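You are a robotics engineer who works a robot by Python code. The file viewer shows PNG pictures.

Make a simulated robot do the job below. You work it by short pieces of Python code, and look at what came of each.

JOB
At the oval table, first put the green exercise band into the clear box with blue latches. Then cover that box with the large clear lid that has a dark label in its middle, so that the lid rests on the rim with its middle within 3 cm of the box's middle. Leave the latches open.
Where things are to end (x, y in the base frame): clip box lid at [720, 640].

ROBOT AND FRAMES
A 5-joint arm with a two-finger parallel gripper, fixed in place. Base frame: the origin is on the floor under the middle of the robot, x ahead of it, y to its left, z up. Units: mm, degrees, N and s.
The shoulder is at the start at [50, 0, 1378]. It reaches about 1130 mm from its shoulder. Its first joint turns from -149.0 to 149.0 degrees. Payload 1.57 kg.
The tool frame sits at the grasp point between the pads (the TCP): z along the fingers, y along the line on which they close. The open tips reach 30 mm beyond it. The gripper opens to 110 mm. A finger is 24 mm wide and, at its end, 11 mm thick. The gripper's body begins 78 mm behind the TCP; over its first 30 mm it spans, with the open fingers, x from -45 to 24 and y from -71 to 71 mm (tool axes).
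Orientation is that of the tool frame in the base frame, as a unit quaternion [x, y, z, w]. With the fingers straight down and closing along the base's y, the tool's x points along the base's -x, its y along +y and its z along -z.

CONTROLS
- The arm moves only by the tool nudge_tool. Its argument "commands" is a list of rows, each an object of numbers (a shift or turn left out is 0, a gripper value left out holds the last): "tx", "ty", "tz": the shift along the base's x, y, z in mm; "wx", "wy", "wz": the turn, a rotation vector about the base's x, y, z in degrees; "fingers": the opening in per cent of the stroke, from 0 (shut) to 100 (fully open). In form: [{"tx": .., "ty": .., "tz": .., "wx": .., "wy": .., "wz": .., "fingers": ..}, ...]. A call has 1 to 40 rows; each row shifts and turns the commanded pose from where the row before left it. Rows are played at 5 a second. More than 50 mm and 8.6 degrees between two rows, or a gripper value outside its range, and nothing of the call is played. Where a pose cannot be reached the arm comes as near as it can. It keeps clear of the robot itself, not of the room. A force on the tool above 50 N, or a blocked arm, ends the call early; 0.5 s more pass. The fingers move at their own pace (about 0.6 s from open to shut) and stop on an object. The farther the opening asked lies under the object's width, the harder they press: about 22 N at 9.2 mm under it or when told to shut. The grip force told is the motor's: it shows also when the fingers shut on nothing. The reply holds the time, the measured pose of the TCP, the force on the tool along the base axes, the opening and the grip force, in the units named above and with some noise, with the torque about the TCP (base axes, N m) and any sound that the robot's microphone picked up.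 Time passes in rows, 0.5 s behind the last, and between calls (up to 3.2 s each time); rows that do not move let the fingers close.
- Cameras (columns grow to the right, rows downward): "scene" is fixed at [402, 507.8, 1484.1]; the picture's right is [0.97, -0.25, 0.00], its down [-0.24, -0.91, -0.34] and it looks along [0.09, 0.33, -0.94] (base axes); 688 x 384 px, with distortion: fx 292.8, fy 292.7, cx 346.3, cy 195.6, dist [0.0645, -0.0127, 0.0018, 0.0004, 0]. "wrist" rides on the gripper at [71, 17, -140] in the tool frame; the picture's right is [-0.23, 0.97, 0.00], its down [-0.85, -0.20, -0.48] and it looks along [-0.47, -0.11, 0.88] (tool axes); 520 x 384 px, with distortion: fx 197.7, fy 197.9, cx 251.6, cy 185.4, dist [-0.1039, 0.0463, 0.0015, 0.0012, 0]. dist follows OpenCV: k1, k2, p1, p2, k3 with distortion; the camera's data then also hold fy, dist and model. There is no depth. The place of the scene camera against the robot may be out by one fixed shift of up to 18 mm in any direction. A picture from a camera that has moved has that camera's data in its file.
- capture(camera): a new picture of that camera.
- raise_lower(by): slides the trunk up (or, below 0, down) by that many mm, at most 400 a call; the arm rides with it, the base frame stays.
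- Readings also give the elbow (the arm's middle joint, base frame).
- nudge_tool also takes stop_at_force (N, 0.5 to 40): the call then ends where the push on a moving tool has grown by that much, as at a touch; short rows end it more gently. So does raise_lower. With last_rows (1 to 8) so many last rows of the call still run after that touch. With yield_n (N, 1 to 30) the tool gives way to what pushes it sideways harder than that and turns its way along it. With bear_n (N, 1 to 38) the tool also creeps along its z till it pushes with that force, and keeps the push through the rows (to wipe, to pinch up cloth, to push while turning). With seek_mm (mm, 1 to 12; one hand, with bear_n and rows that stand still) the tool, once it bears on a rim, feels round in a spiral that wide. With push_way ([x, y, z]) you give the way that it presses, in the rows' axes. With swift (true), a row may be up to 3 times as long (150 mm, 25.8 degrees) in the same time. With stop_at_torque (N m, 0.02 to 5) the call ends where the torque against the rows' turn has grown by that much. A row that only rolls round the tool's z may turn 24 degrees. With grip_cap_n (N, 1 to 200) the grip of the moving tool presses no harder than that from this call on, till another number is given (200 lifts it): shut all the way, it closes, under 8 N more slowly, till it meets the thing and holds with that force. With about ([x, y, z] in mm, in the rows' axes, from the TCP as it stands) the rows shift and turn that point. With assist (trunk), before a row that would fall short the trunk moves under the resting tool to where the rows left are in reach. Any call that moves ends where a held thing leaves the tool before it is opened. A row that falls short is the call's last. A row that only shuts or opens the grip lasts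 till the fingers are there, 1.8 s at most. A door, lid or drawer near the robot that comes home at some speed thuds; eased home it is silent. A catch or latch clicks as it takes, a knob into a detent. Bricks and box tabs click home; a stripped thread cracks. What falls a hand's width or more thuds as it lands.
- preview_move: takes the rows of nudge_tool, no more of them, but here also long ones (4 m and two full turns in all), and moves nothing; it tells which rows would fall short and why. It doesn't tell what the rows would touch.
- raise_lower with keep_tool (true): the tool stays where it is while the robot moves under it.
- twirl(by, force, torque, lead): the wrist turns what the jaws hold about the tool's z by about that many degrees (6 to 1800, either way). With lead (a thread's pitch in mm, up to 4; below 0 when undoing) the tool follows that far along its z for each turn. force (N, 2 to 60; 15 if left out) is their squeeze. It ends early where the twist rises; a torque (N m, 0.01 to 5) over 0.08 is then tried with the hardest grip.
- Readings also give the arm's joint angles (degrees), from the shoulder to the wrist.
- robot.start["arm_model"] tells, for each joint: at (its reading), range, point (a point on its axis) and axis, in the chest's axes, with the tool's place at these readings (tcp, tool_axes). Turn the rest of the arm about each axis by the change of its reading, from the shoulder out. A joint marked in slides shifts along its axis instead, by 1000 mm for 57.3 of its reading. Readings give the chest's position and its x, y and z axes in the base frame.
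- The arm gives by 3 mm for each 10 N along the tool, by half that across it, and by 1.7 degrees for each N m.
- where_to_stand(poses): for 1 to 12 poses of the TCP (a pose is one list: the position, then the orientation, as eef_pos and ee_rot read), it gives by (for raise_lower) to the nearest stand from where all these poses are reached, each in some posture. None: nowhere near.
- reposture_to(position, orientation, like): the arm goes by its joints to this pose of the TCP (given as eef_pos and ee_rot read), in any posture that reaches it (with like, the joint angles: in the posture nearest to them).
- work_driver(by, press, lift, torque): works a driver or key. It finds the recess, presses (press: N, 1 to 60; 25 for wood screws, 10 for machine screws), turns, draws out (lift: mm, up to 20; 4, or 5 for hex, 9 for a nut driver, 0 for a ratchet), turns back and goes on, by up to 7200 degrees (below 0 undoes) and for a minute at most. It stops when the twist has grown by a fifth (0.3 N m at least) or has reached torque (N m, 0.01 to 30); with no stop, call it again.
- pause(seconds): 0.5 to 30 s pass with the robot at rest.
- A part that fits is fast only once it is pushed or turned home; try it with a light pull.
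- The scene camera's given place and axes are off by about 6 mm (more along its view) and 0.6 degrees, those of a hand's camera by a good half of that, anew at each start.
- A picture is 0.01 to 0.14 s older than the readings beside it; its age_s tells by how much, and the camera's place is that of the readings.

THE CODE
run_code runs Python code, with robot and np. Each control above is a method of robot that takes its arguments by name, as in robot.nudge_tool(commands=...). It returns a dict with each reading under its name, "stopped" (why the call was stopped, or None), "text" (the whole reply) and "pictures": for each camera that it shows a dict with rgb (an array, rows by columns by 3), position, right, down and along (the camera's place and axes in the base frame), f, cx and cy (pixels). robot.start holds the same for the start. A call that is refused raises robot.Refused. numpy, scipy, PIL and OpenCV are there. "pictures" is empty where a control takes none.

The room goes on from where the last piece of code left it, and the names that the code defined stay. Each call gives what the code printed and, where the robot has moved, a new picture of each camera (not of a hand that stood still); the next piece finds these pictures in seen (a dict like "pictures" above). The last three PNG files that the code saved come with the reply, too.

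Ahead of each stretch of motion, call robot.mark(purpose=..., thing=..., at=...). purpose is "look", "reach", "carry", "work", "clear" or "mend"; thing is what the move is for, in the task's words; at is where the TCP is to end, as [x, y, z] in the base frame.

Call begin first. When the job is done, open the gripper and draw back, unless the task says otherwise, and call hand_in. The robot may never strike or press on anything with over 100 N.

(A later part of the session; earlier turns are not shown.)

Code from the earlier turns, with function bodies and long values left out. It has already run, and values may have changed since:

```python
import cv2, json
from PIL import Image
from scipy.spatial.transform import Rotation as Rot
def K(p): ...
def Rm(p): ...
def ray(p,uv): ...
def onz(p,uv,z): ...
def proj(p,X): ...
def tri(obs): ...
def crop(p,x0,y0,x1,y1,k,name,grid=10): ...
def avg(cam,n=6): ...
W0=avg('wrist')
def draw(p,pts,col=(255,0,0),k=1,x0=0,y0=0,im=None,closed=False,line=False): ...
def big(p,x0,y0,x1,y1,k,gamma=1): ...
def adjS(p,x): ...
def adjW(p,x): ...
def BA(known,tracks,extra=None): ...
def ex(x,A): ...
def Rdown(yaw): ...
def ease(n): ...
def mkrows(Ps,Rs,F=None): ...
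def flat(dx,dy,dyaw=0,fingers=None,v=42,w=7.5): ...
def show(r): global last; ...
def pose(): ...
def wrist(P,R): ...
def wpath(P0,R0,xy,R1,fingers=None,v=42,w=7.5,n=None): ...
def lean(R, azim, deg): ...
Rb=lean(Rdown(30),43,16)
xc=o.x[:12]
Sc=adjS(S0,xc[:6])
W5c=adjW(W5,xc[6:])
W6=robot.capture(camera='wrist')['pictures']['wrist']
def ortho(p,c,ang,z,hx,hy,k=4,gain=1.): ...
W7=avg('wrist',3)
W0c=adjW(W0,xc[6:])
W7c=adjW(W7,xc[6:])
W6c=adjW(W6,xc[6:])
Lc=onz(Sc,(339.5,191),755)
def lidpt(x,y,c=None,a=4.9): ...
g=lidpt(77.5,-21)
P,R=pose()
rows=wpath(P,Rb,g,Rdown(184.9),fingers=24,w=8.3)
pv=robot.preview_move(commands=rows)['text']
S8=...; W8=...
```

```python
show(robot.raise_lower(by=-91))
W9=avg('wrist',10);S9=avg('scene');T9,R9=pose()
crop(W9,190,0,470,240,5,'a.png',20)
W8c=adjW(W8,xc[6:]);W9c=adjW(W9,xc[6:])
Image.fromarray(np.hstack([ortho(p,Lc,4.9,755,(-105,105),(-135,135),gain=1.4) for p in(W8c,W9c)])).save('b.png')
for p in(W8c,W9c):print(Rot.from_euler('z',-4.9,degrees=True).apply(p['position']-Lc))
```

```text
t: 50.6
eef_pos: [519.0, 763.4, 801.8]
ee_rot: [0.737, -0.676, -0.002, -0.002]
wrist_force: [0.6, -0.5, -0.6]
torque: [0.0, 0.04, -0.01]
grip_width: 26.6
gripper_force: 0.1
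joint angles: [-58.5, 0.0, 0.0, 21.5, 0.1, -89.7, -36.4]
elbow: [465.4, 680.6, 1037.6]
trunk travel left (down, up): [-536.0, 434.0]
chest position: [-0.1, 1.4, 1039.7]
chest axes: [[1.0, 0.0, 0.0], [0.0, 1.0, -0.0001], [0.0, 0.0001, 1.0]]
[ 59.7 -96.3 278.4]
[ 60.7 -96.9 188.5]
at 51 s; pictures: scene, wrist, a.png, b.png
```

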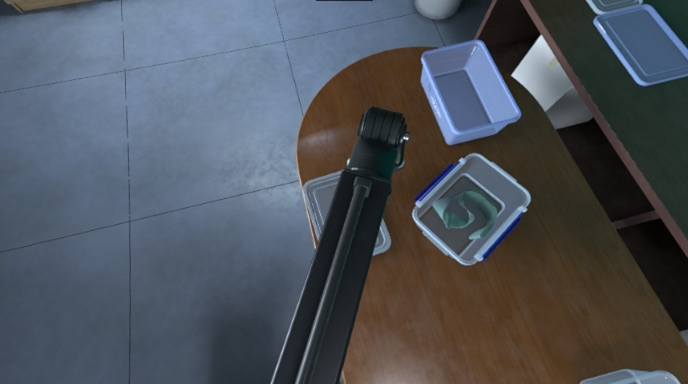

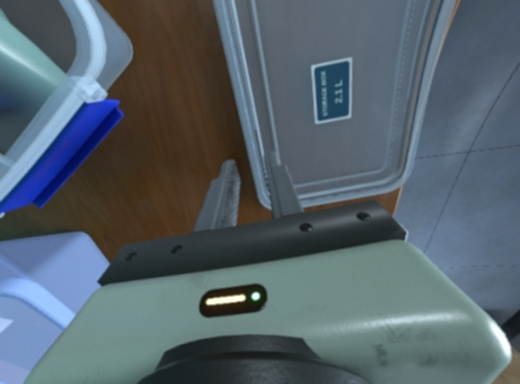

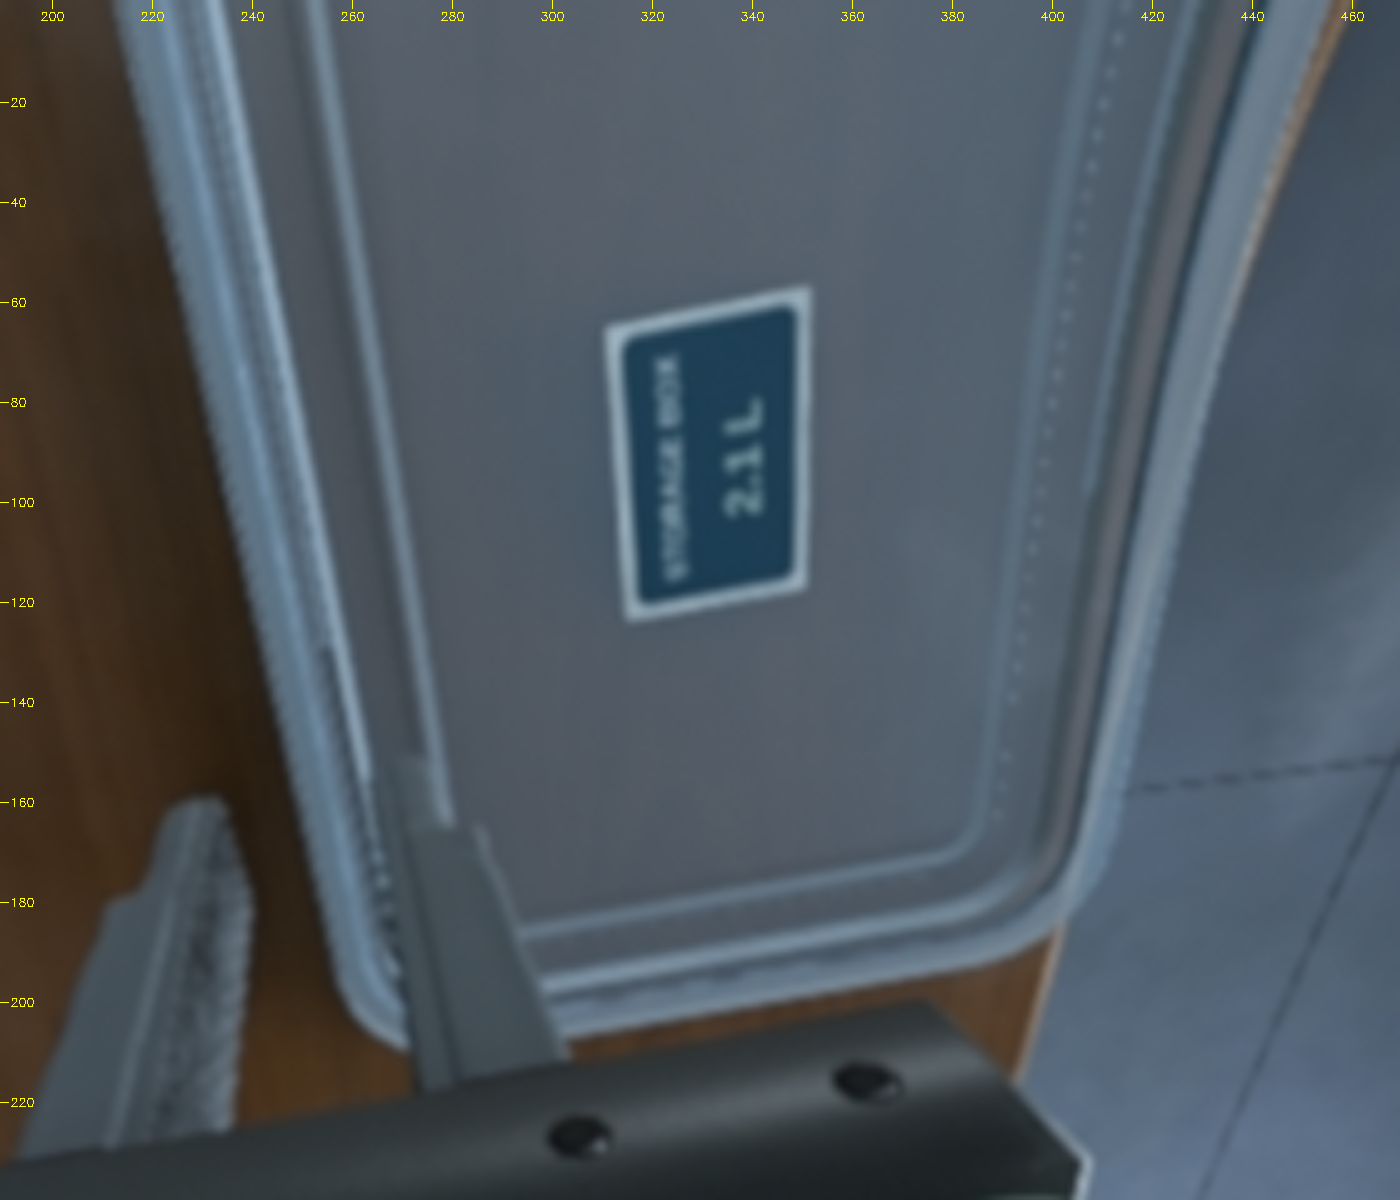

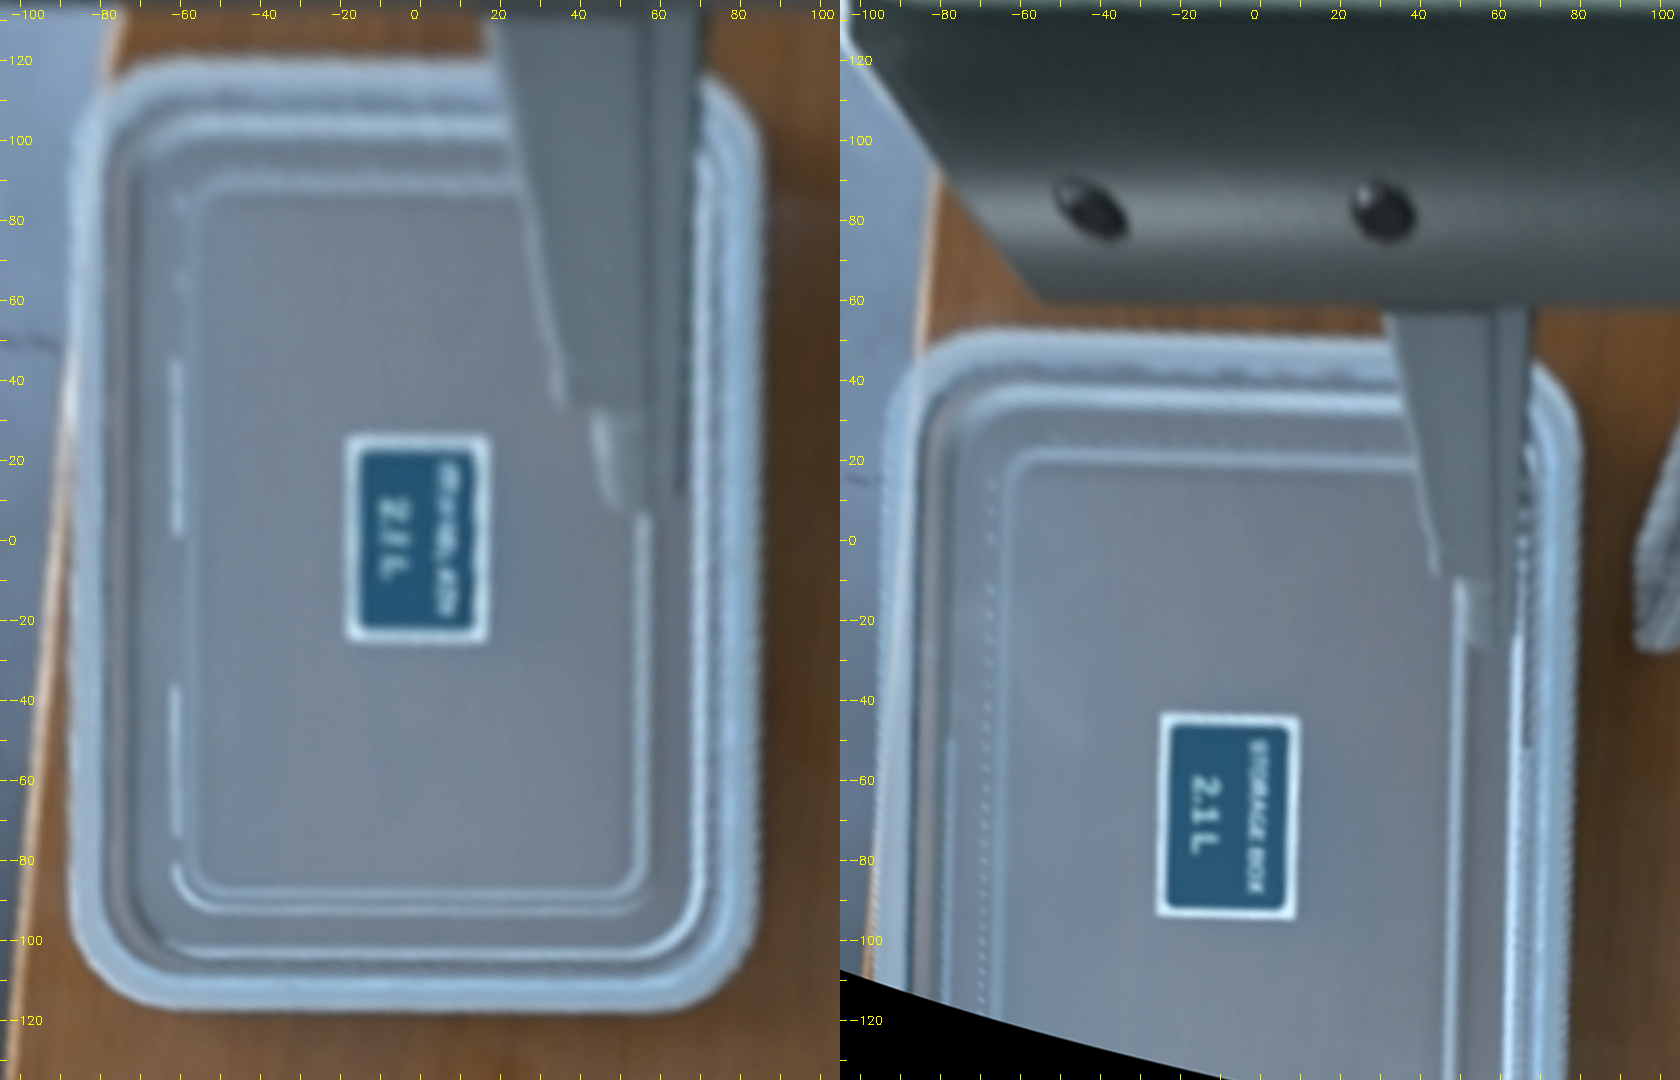

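```python
W9b=avg('wrist',6);S9b=avg('scene')
print('change',np.abs(W9b['rgb'].astype(float)-W9['rgb']).mean())
def label(p,uvs,z):
    X=np.array([onz(p,u,z) for u in uvs]);c=X.mean(0)
    d=(X[3]-X[0])+(X[2]-X[1]);return c,np.degrees(np.arctan2(d[1],d[0]))-90,np.linalg.norm(d)/2,np.linalg.norm(X[0]-X[1]+X[3]-X[2])/2
print(label(W8c,[(291.7,123.5),(316.7,118.7),(319.3,152.7),(296,157.5)],755))
print(label(W9c,[(310.5,64.7),(351.7,56.7),(350.7,117.2),(314.7,124)],755))
c9,a9,_,_=label(W9c,[(310.5,64.7),(351.7,56.7),(350.7,117.2),(314.7,124)],755)
Image.fromarray(ortho(adjW(W9b,xc[6:]),c9,a9,755,(-105,105),(-70,135),6,gain=1.4)).save('a.png')
Image.fromarray(np.hstack([big(S8,280,30,550,280,3),big(S9b,280,30,550,280,3)])).save('b.png')
print(Rot.from_euler('z',-a9,degrees=True).apply(W9c['position']-c9),Rot.from_euler('z',-a9,degrees=True).apply(T9-c9))
crop(W9b,340,60,450,215,8,'c.png',10)
```

```text
change 0.3362346420940171
(array([439.1, 778.9, 755. ]), np.float64(4.5072305598714735), np.float64(51.59399293123136), np.float64(35.33993197991324))
(array([437.7, 709.2, 755. ]), np.float64(3.553301237557676), np.float64(50.727815663481415), np.float64(34.645870435406664))
[ 69.5 -26.3 188.5] [84.5 49.1 46.8]
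at 51 s; pictures: a.png, b.png, c.png
```

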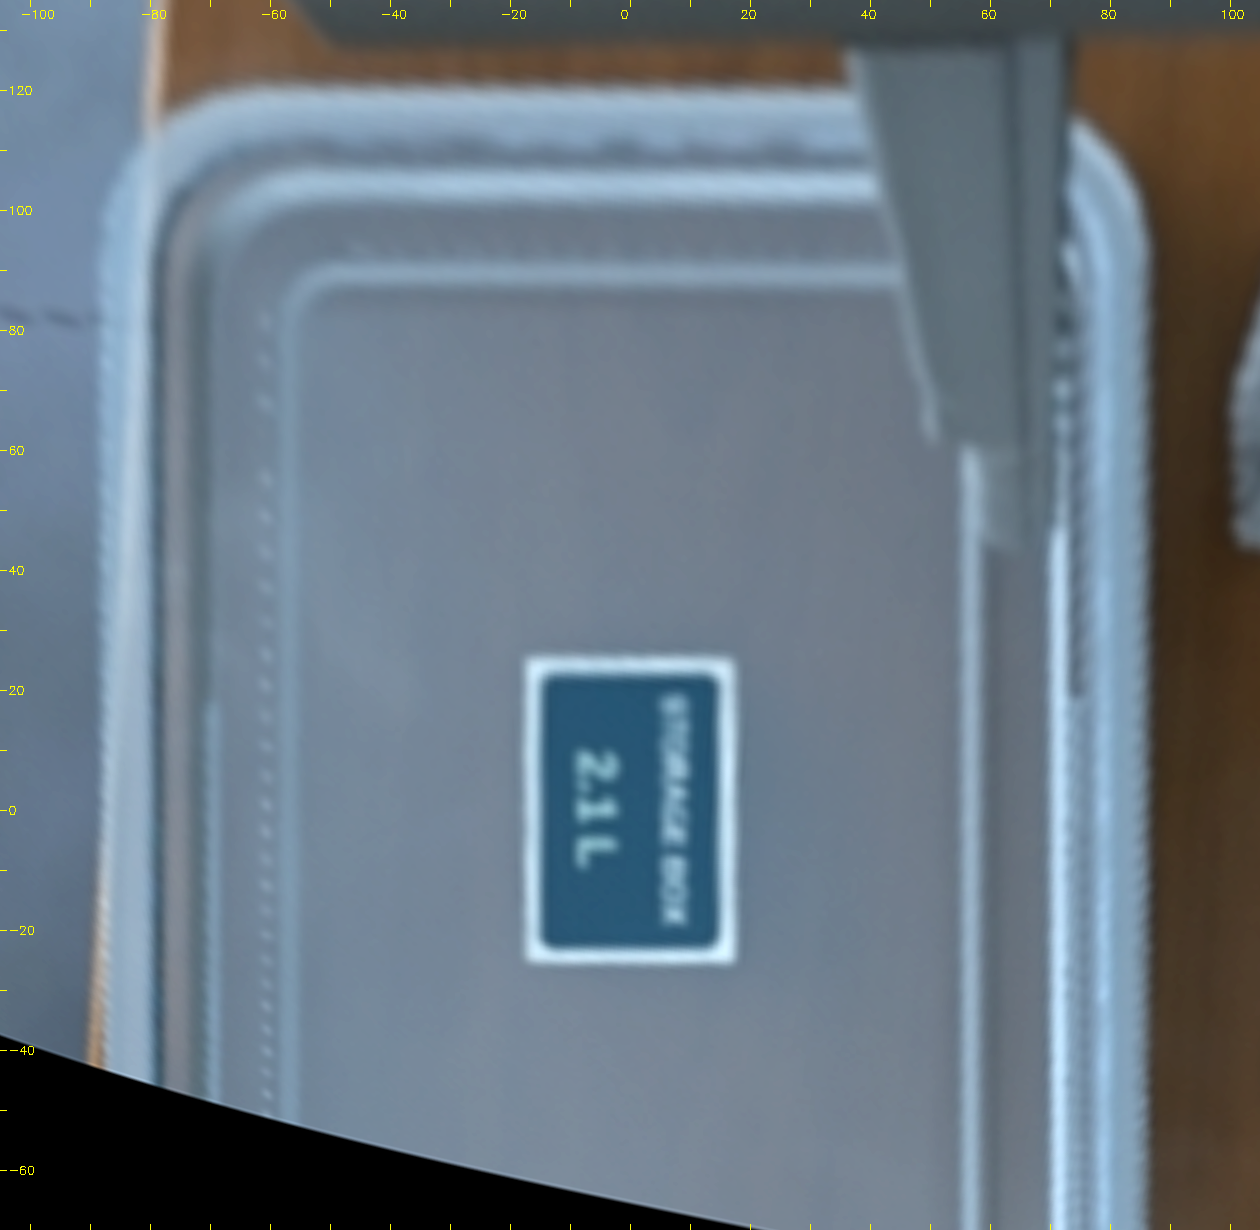

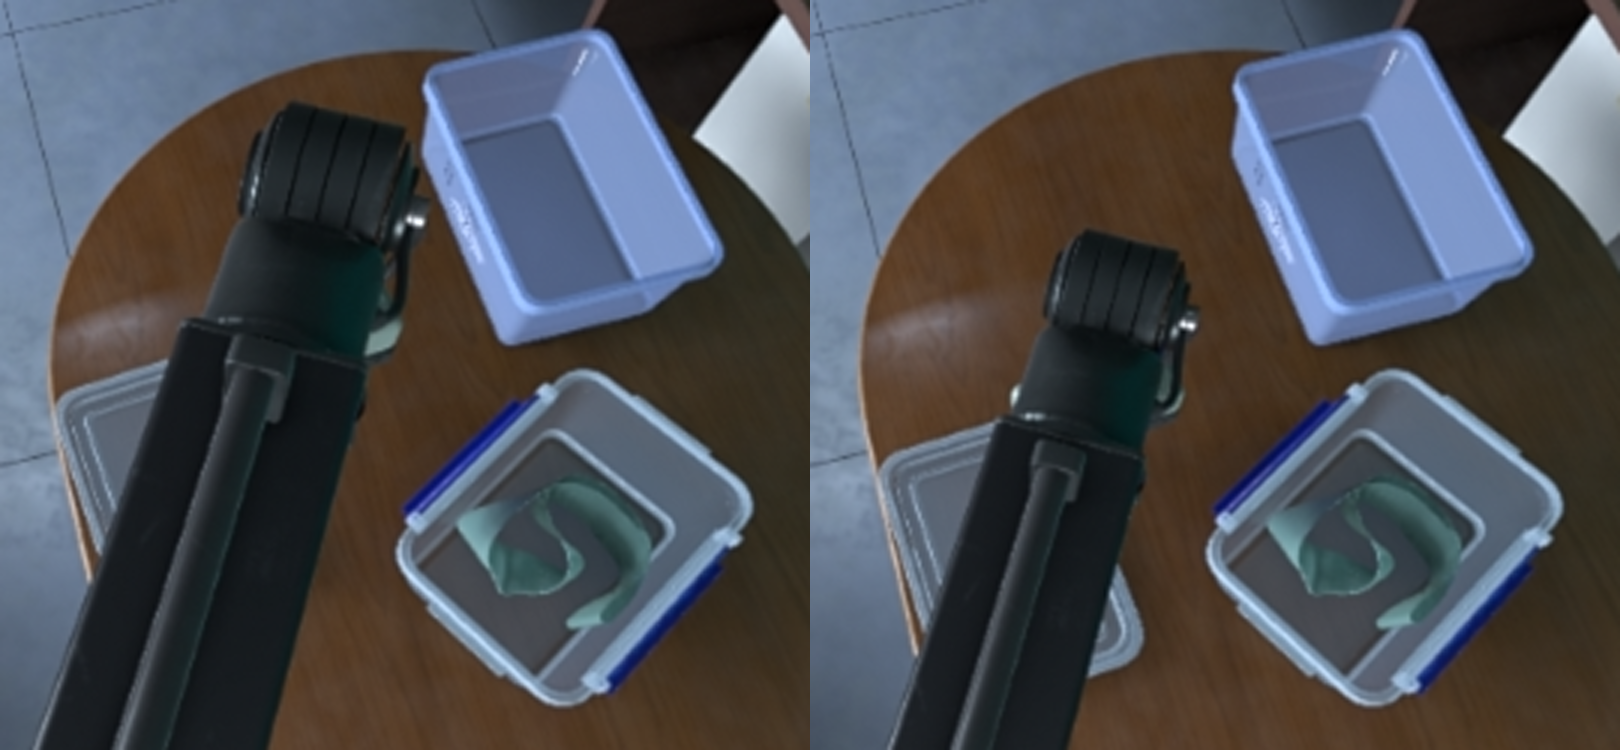

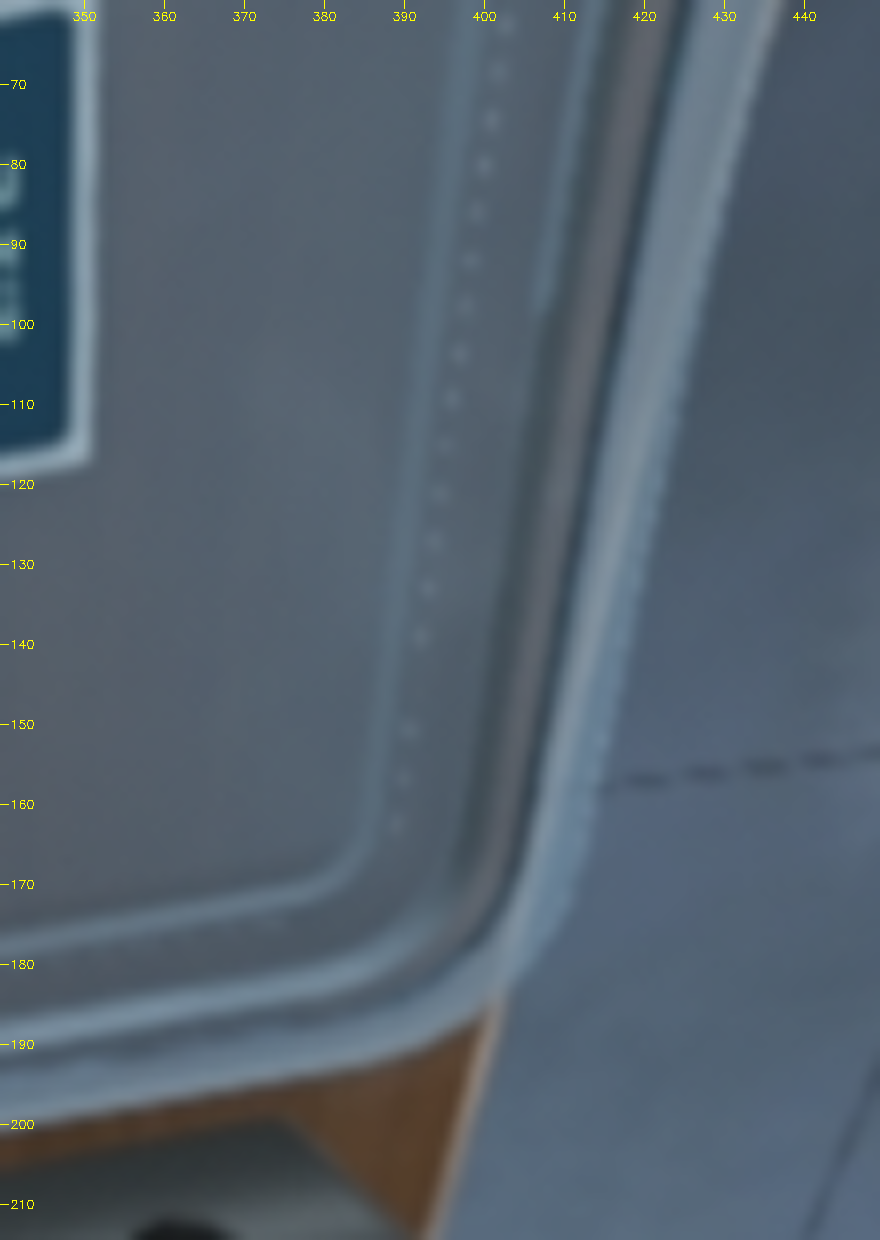

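```python
g=lidpt(79.3,-14,c9,a9);print(g)
P,R=pose()
rows=flat(g[0]-P[0],g[1]-P[1],a9-4.9,fingers=19,v=30)
robot.mark(purpose='reach',thing='large clear lid',at=[g[0],g[1],784])
show(robot.nudge_tool(commands=rows))
W10=avg('wrist',8);T10,R10=pose();W10c=adjW(W10,xc[6:])
Image.fromarray(ortho(W10c,c9,a9,755,(-105,115),(-135,70),6,gain=1.4)).save('a.png')
print(Rot.from_euler('z',-a9,degrees=True).apply(W10c['position']-c9),Rot.from_euler('z',-a9,degrees=True).apply(T10-c9))
crop(W10,200,100,360,210,8,'b.png',10)
```

```text
[517.7 700.1]
t: 52.1
eef_pos: [517.9, 699.8, 802.0]
ee_rot: [0.729, -0.684, 0.0, -0.001]
wrist_force: [0.7, -0.6, -0.1]
torque: [-0.01, 0.0, 0.01]
grip_width: 20.6
gripper_force: 0.1
joint angles: [-56.3, 0.0, 0.0, 18.4, 0.0, -89.9, -37.3]
elbow: [462.6, 617.1, 1039.5]
joints allow a turn about the tool's z of: [210.0, -130.0]
trunk travel left (down, up): [-536.0, 434.0]
chest position: [-0.0, 1.4, 1039.7]
chest axes: [[1.0, 0.0, -0.0001], [0.0, 1.0, -0.0001], [0.0001, 0.0001, 1.0]]
[ 62.6 -87.  187.6] [ 79.5 -14.3  47. ]
at 52 s; pictures: scene, wrist, a.png, b.png
```

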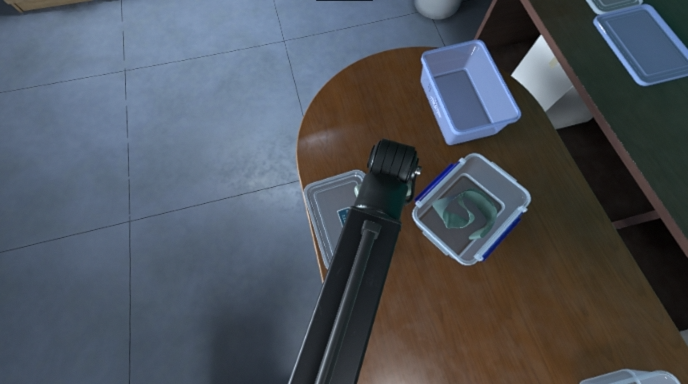

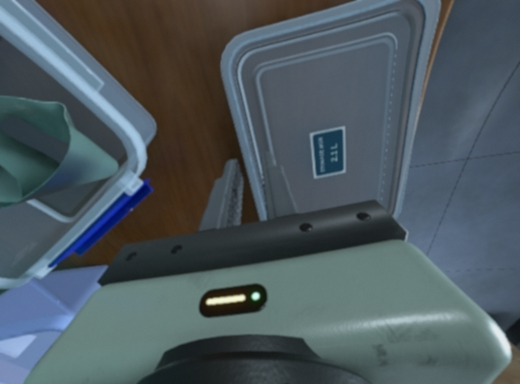

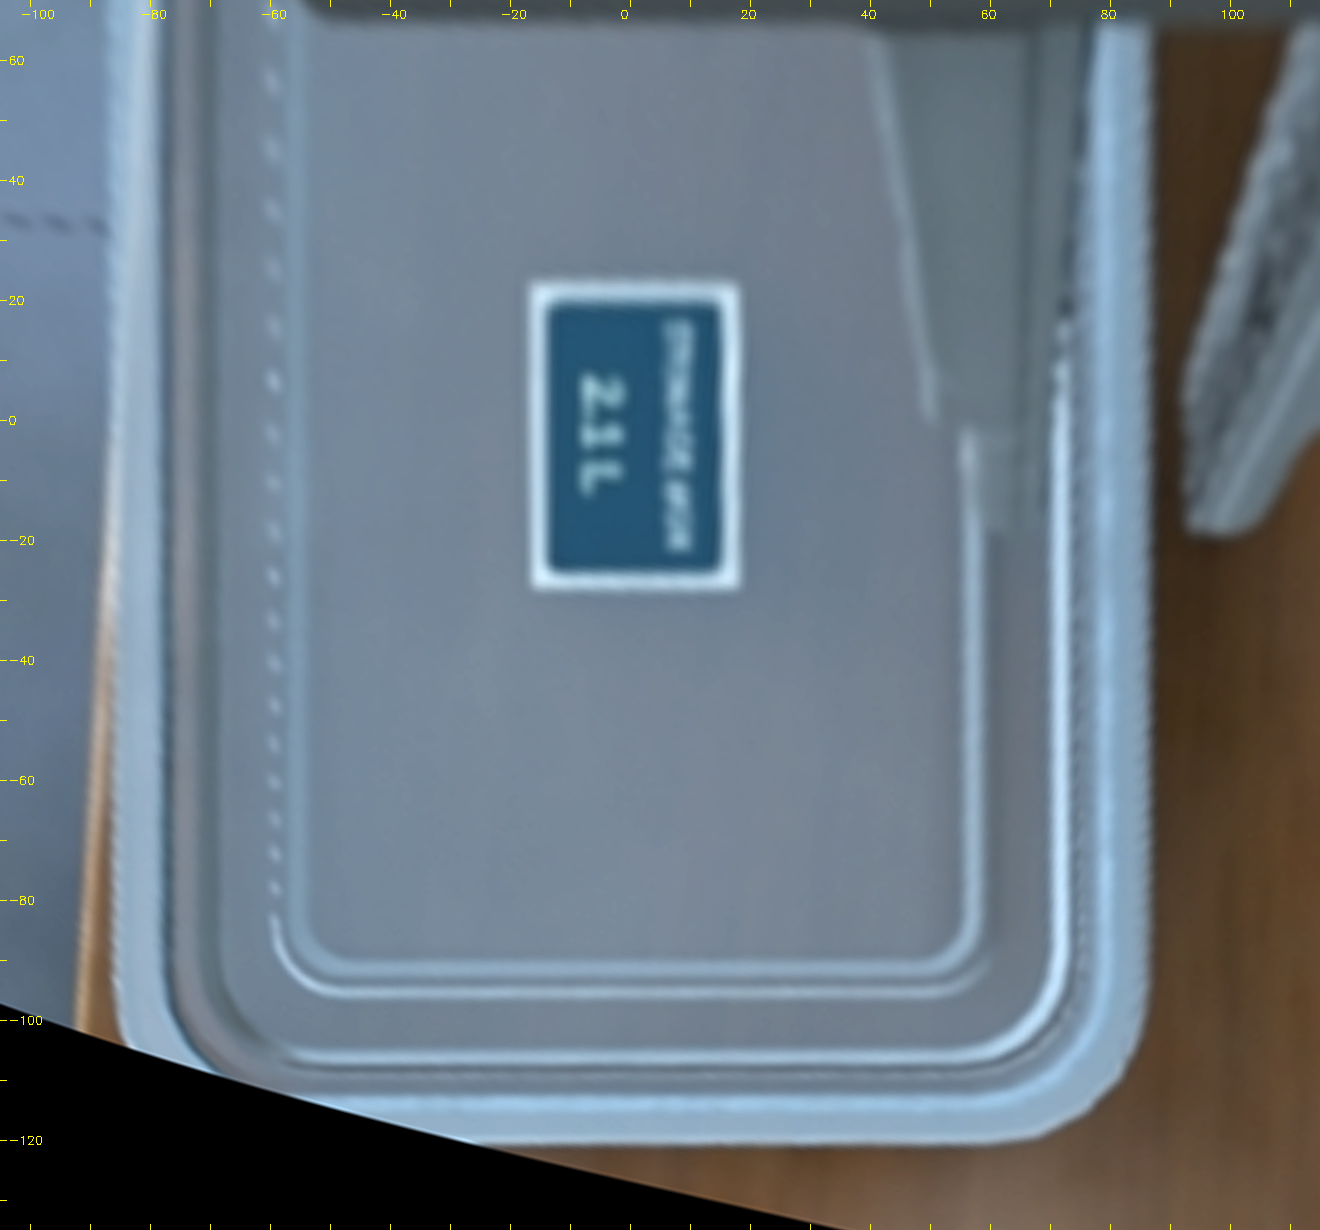

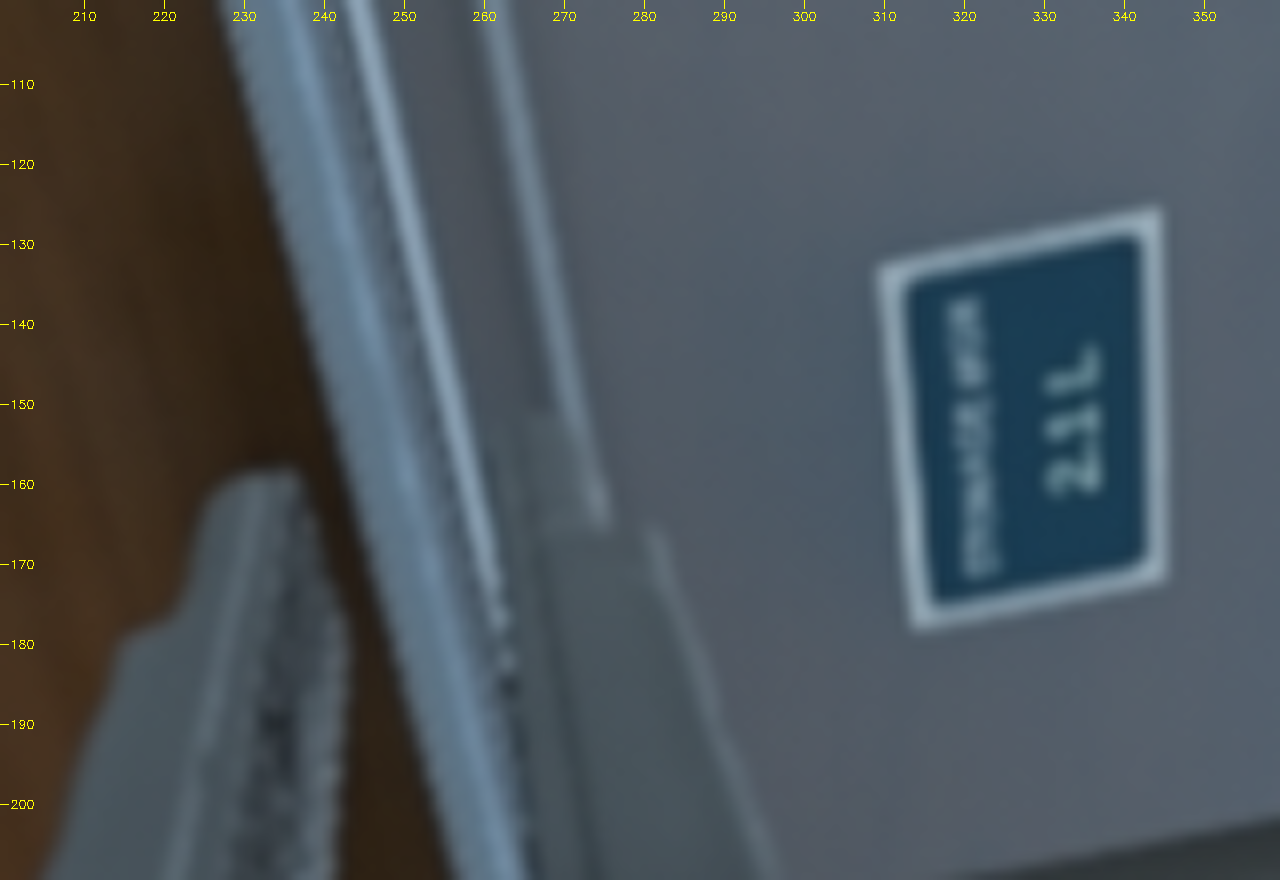

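```python
show(robot.raise_lower(by=-30,stop_at_force=3))
W11=avg('wrist',8);T11,R11=pose();W11c=adjW(W11,xc[6:])
crop(W11,200,100,360,210,8,'b.png',10)
```

```text
t: 54.0
eef_pos: [516.5, 702.0, 785.1]
ee_rot: [0.729, -0.684, -0.001, 0.0]
wrist_force: [1.0, 0.7, 6.5]
torque: [0.0, 0.11, 0.01]
grip_width: 20.2
gripper_force: 0.1
joint angles: [-56.3, 0.0, 0.0, 18.5, 0.2, -90.0, -37.3]
elbow: [459.9, 616.0, 1024.4]
trunk travel left (down, up): [-519.0, 451.0]
chest position: [0.2, 0.0, 1023.4]
chest axes: [[1.0, 0.0, 0.0003], [0.0, 1.0, 0.0003], [-0.0003, -0.0003, 1.0]]
stopped: the force on the tool changed by as much as was asked; the commanded pose is now the measured one
at 54 s; pictures: scene, wrist, b.png
```

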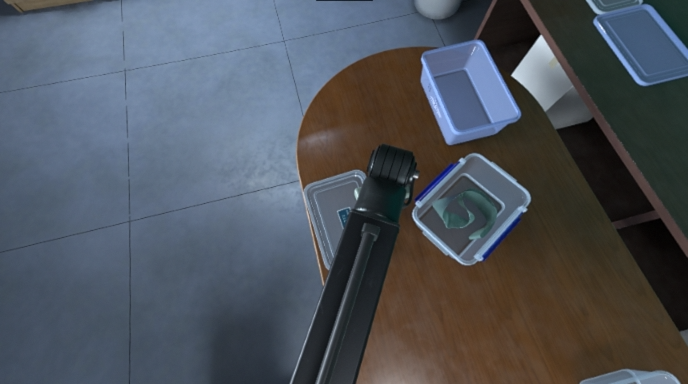

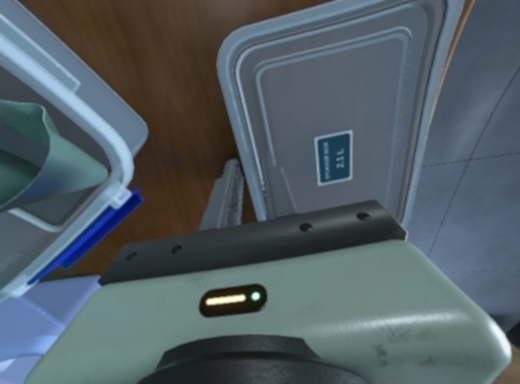

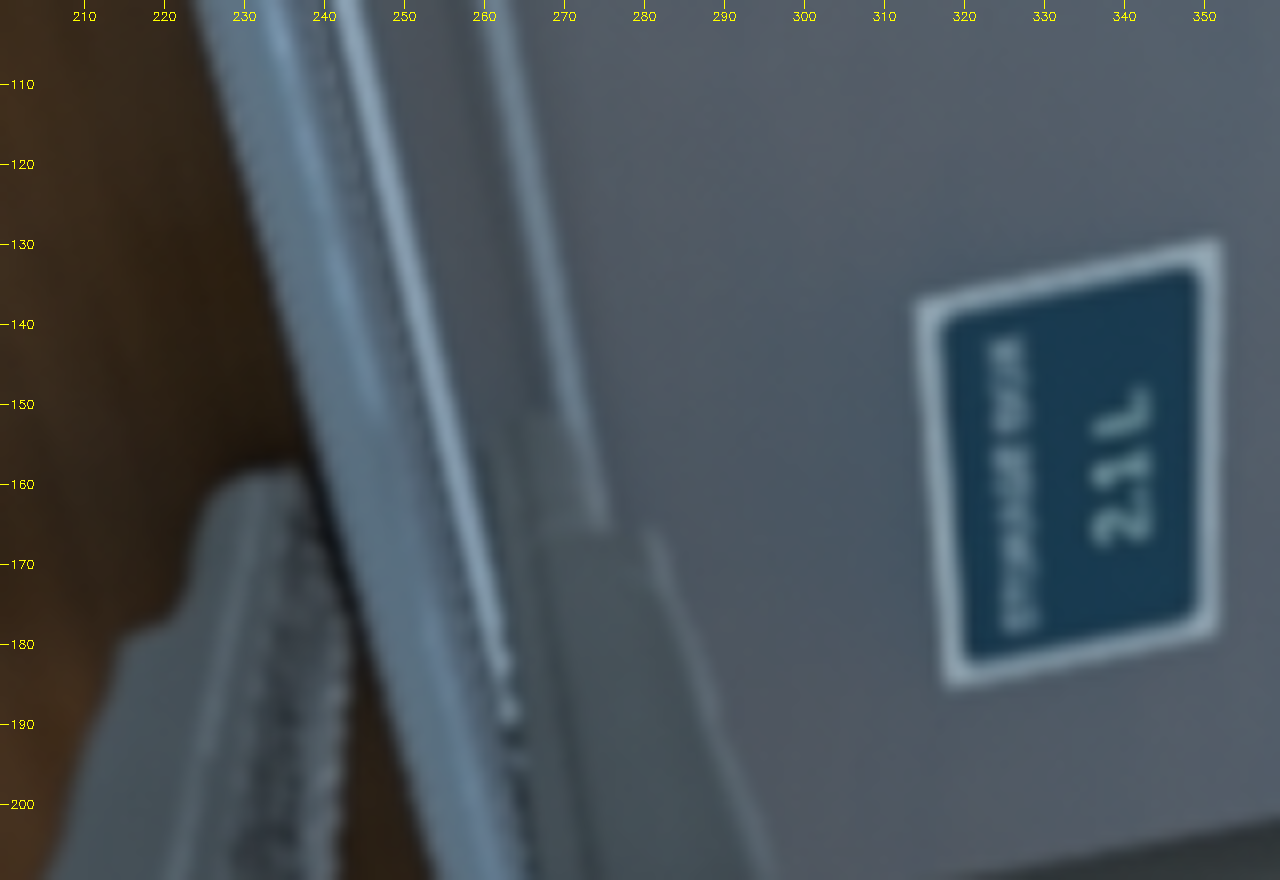

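```python
show(robot.nudge_tool(commands=[{'fingers':0}]))
W12=avg('wrist',8);T12,R12=pose();W12c=adjW(W12,xc[6:])
crop(W12,200,100,360,210,8,'b.png',10)
print(robot.capture(camera='wrist')['text'])
```

```text
t: 54.8
eef_pos: [516.2, 701.8, 785.2]
ee_rot: [0.729, -0.684, -0.002, 0.0]
wrist_force: [0.1, -0.6, 5.7]
mean force: [0.11, 0.29, 6.0]
torque: [0.09, -0.01, -0.02]
grip_width: 12.6
gripper_force: 22.0
joint angles: [-56.3, 0.0, 0.0, 18.5, 0.2, -90.0, -37.3]
elbow: [459.9, 616.0, 1024.4]
joints allow a turn about the tool's z of: [210.0, -130.0]
trunk travel left (down, up): [-519.0, 451.0]
chest position: [0.1, 0.0, 1023.4]
chest axes: [[1.0, 0.0, 0.0003], [0.0, 1.0, 0.0003], [-0.0003, -0.0003, 1.0]]
taken
at 55 s; pictures: scene, wrist, b.png
```

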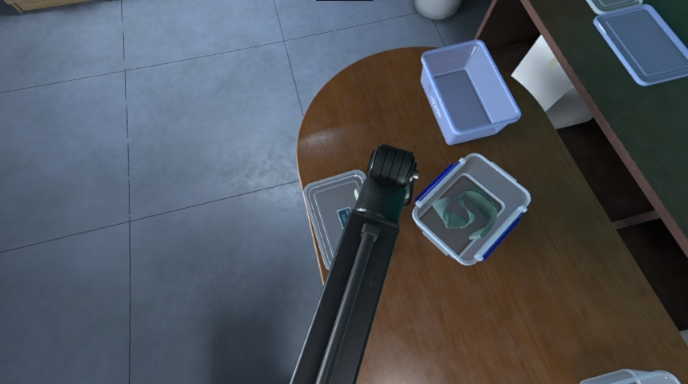

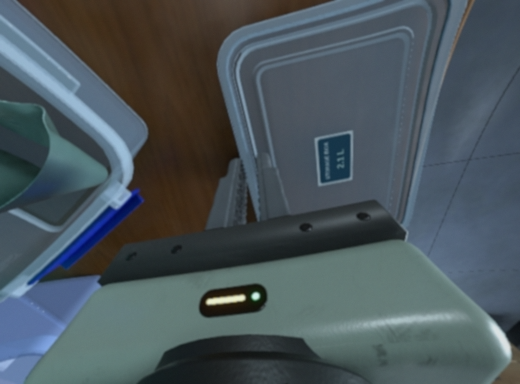

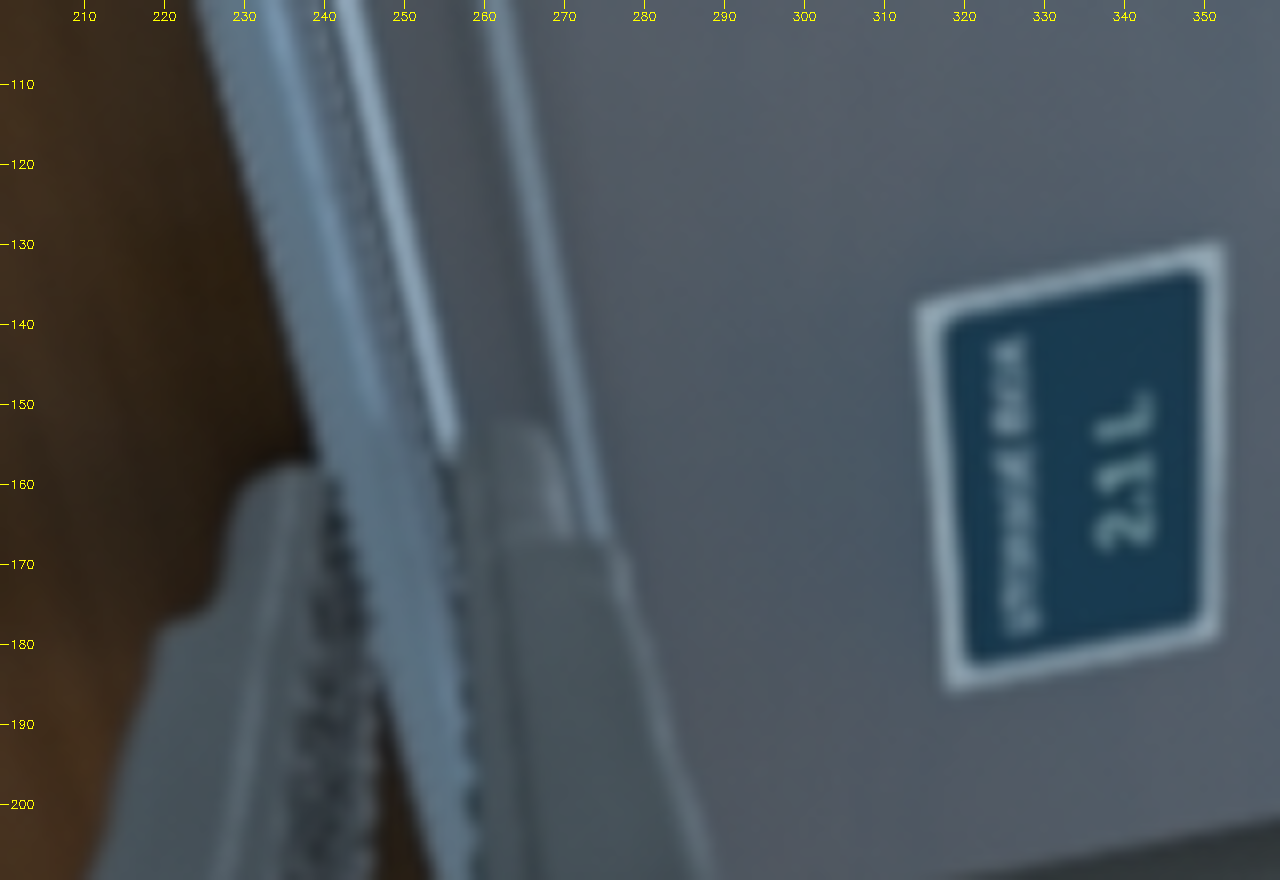

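```python
robot.mark(purpose='carry',thing='large clear lid',at=[516,702,895])
show(robot.raise_lower(by=22))
W13=avg('wrist',2);T13,R13=pose();W13c=adjW(W13,xc[6:])
crop(W13,200,100,360,210,8,'b.png',10)
```

```text
t: 56.0
eef_pos: [516.3, 702.2, 808.5]
ee_rot: [0.729, -0.684, -0.001, 0.0]
wrist_force: [0.4, -0.6, -1.1]
torque: [0.0, 0.0, 0.03]
grip_width: 0.0
gripper_force: 16.0
joint angles: [-56.3, 0.0, 0.0, 18.5, 0.2, -90.0, -37.3]
elbow: [460.5, 619.2, 1047.2]
trunk travel left (down, up): [-542.0, 428.0]
chest position: [0.7, -0.1, 1047.4]
chest axes: [[1.0, 0.0, 0.0], [0.0, 1.0, -0.0001], [0.0, 0.0001, 1.0]]
stopped: the held thing left the tool; the commanded pose is now the measured one
at 56 s; pictures: scene, wrist, b.png
```

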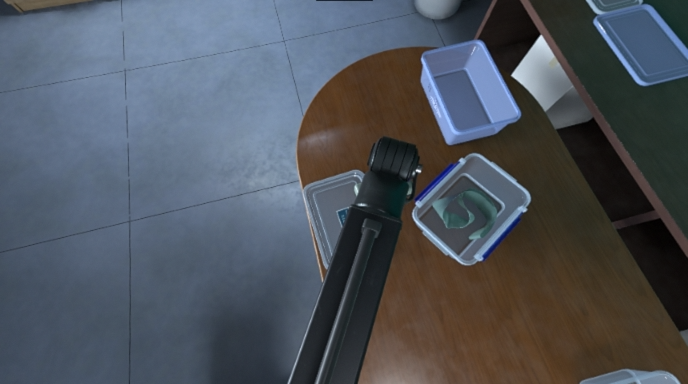

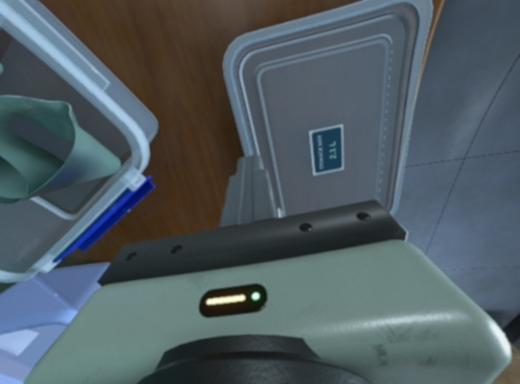

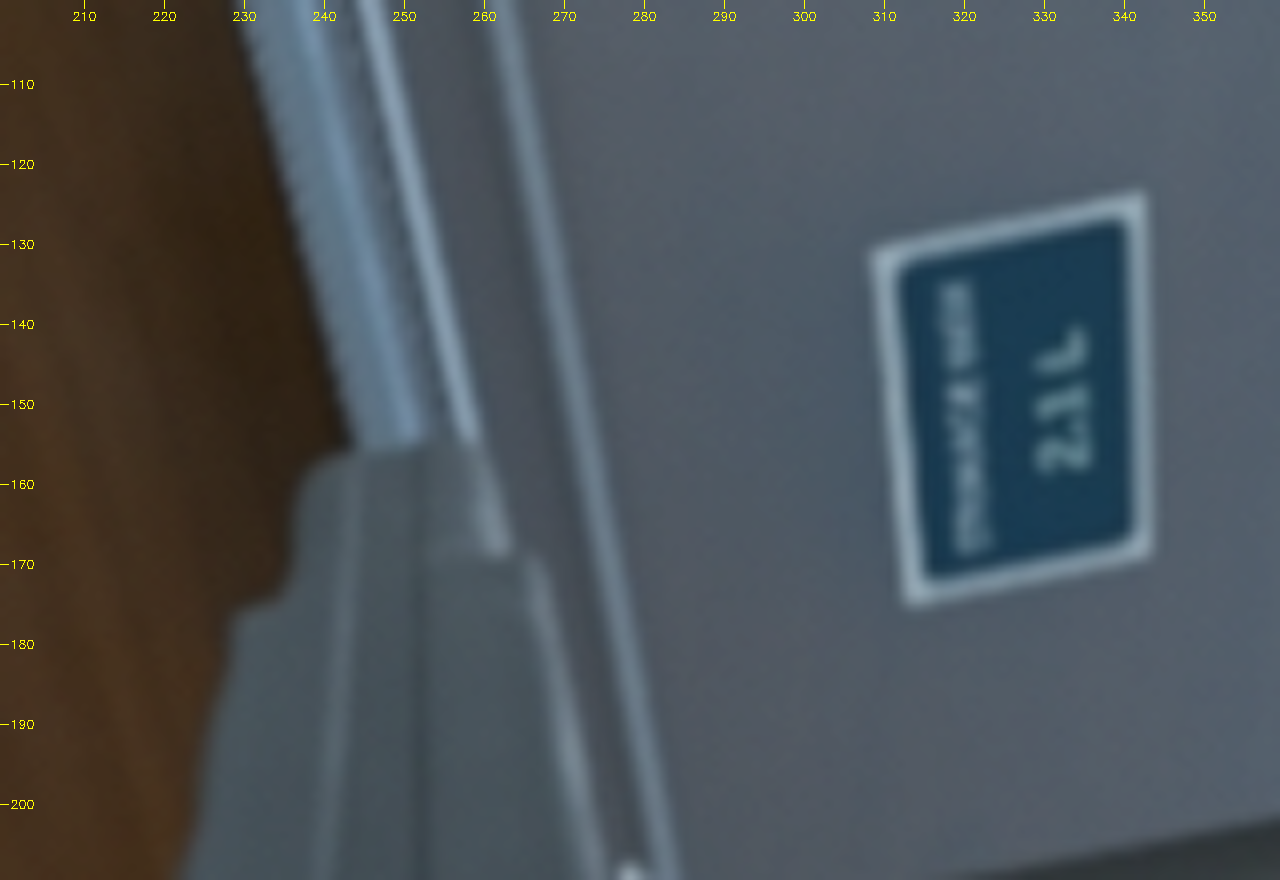

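```python
c13,a13,l,w=label(W13c,[(308,130.5),(342.7,123.3),(343.5,168.7),(312.5,175.3)],755);print(c13,a13,l,w)
print(label(W12c,[(313.7,137.3),(352.7,129.7),(351.8,179.3),(317.5,186)],755))
print(label(W10c,[(309,132.7),(344.8,125.3),(345.3,172),(313.5,178.6)],755))
print(Rot.from_euler('z',-a13,degrees=True).apply(T13-c13))
Image.fromarray(ortho(W13c,c13,a13,755,(-105,115),(-135,70),5,gain=1.4)).save('a.png')
def Rside(psi,down=0):
    a=np.radians(psi);d=np.radians(down)
    z=np.array([np.cos(a)*np.cos(d),np.sin(a)*np.cos(d),-np.sin(d)]);x=np.array([np.sin(a),-np.cos(a),0]);y=np.cross(z,x)
    return Rot.from_matrix(np.array([x,y,z]).T)
print(Rside(29).as_matrix())
u29=np.array([np.cos(np.radians(29)),np.sin(np.radians(29))])
for nm,c,b,z,d in [('pre',(397,760),175,753,0),('grasp',(397,760),108,753,0),('place',(715.6,643.2),108,850,5),('place',(715.6,643.2),108,850,20),('out',(715.6,643.2),180,850,5)]:
    p=np.array(c)-b*u29;R_=Rside(29,d);w=wrist(np.array([*p,z]),R_)
    print(nm,p,w,np.hypot(w[0]-50,w[1]),robot.where_to_stand(poses=[[float(p[0]),float(p[1]),z]+R_.as_quat().tolist()])['text'])
```

```text
[436.  706.7 755. ] 3.7011009522493197 51.02343939789759 35.014178635415384
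(array([435.7, 707.5, 755. ]), np.float64(3.2177437638190014), np.float64(51.3473417643815), np.float64(35.344379991095366))
(array([438.6, 706.6, 755. ]), np.float64(3.715473081892995), np.float64(50.89588575312403), np.float64(34.72855667535603))
[79.8 -9.7 53.5]
[[ 0.5 -0.   0.9]
 [-0.9 -0.   0.5]
 [ 0.  -1.  -0. ]]
pre [243.9 675.2] [ 36.  559.9 753. ] 560.0466787995064 by: None
grasp [302.5 707.6] [ 94.6 592.4 753. ] 594.0262294737598 by: None
place [621.1 590.8] [413.9 476.  870.7] 599.1878286544921 by: None
place [621.1 590.8] [425.7 482.5 931.3] 611.5240892421428 by: None
out [558.2 555.9] [351.  441.1 870.7] 533.9872125061638 by: None
at 56 s; pictures: scene, wrist, a.png
```

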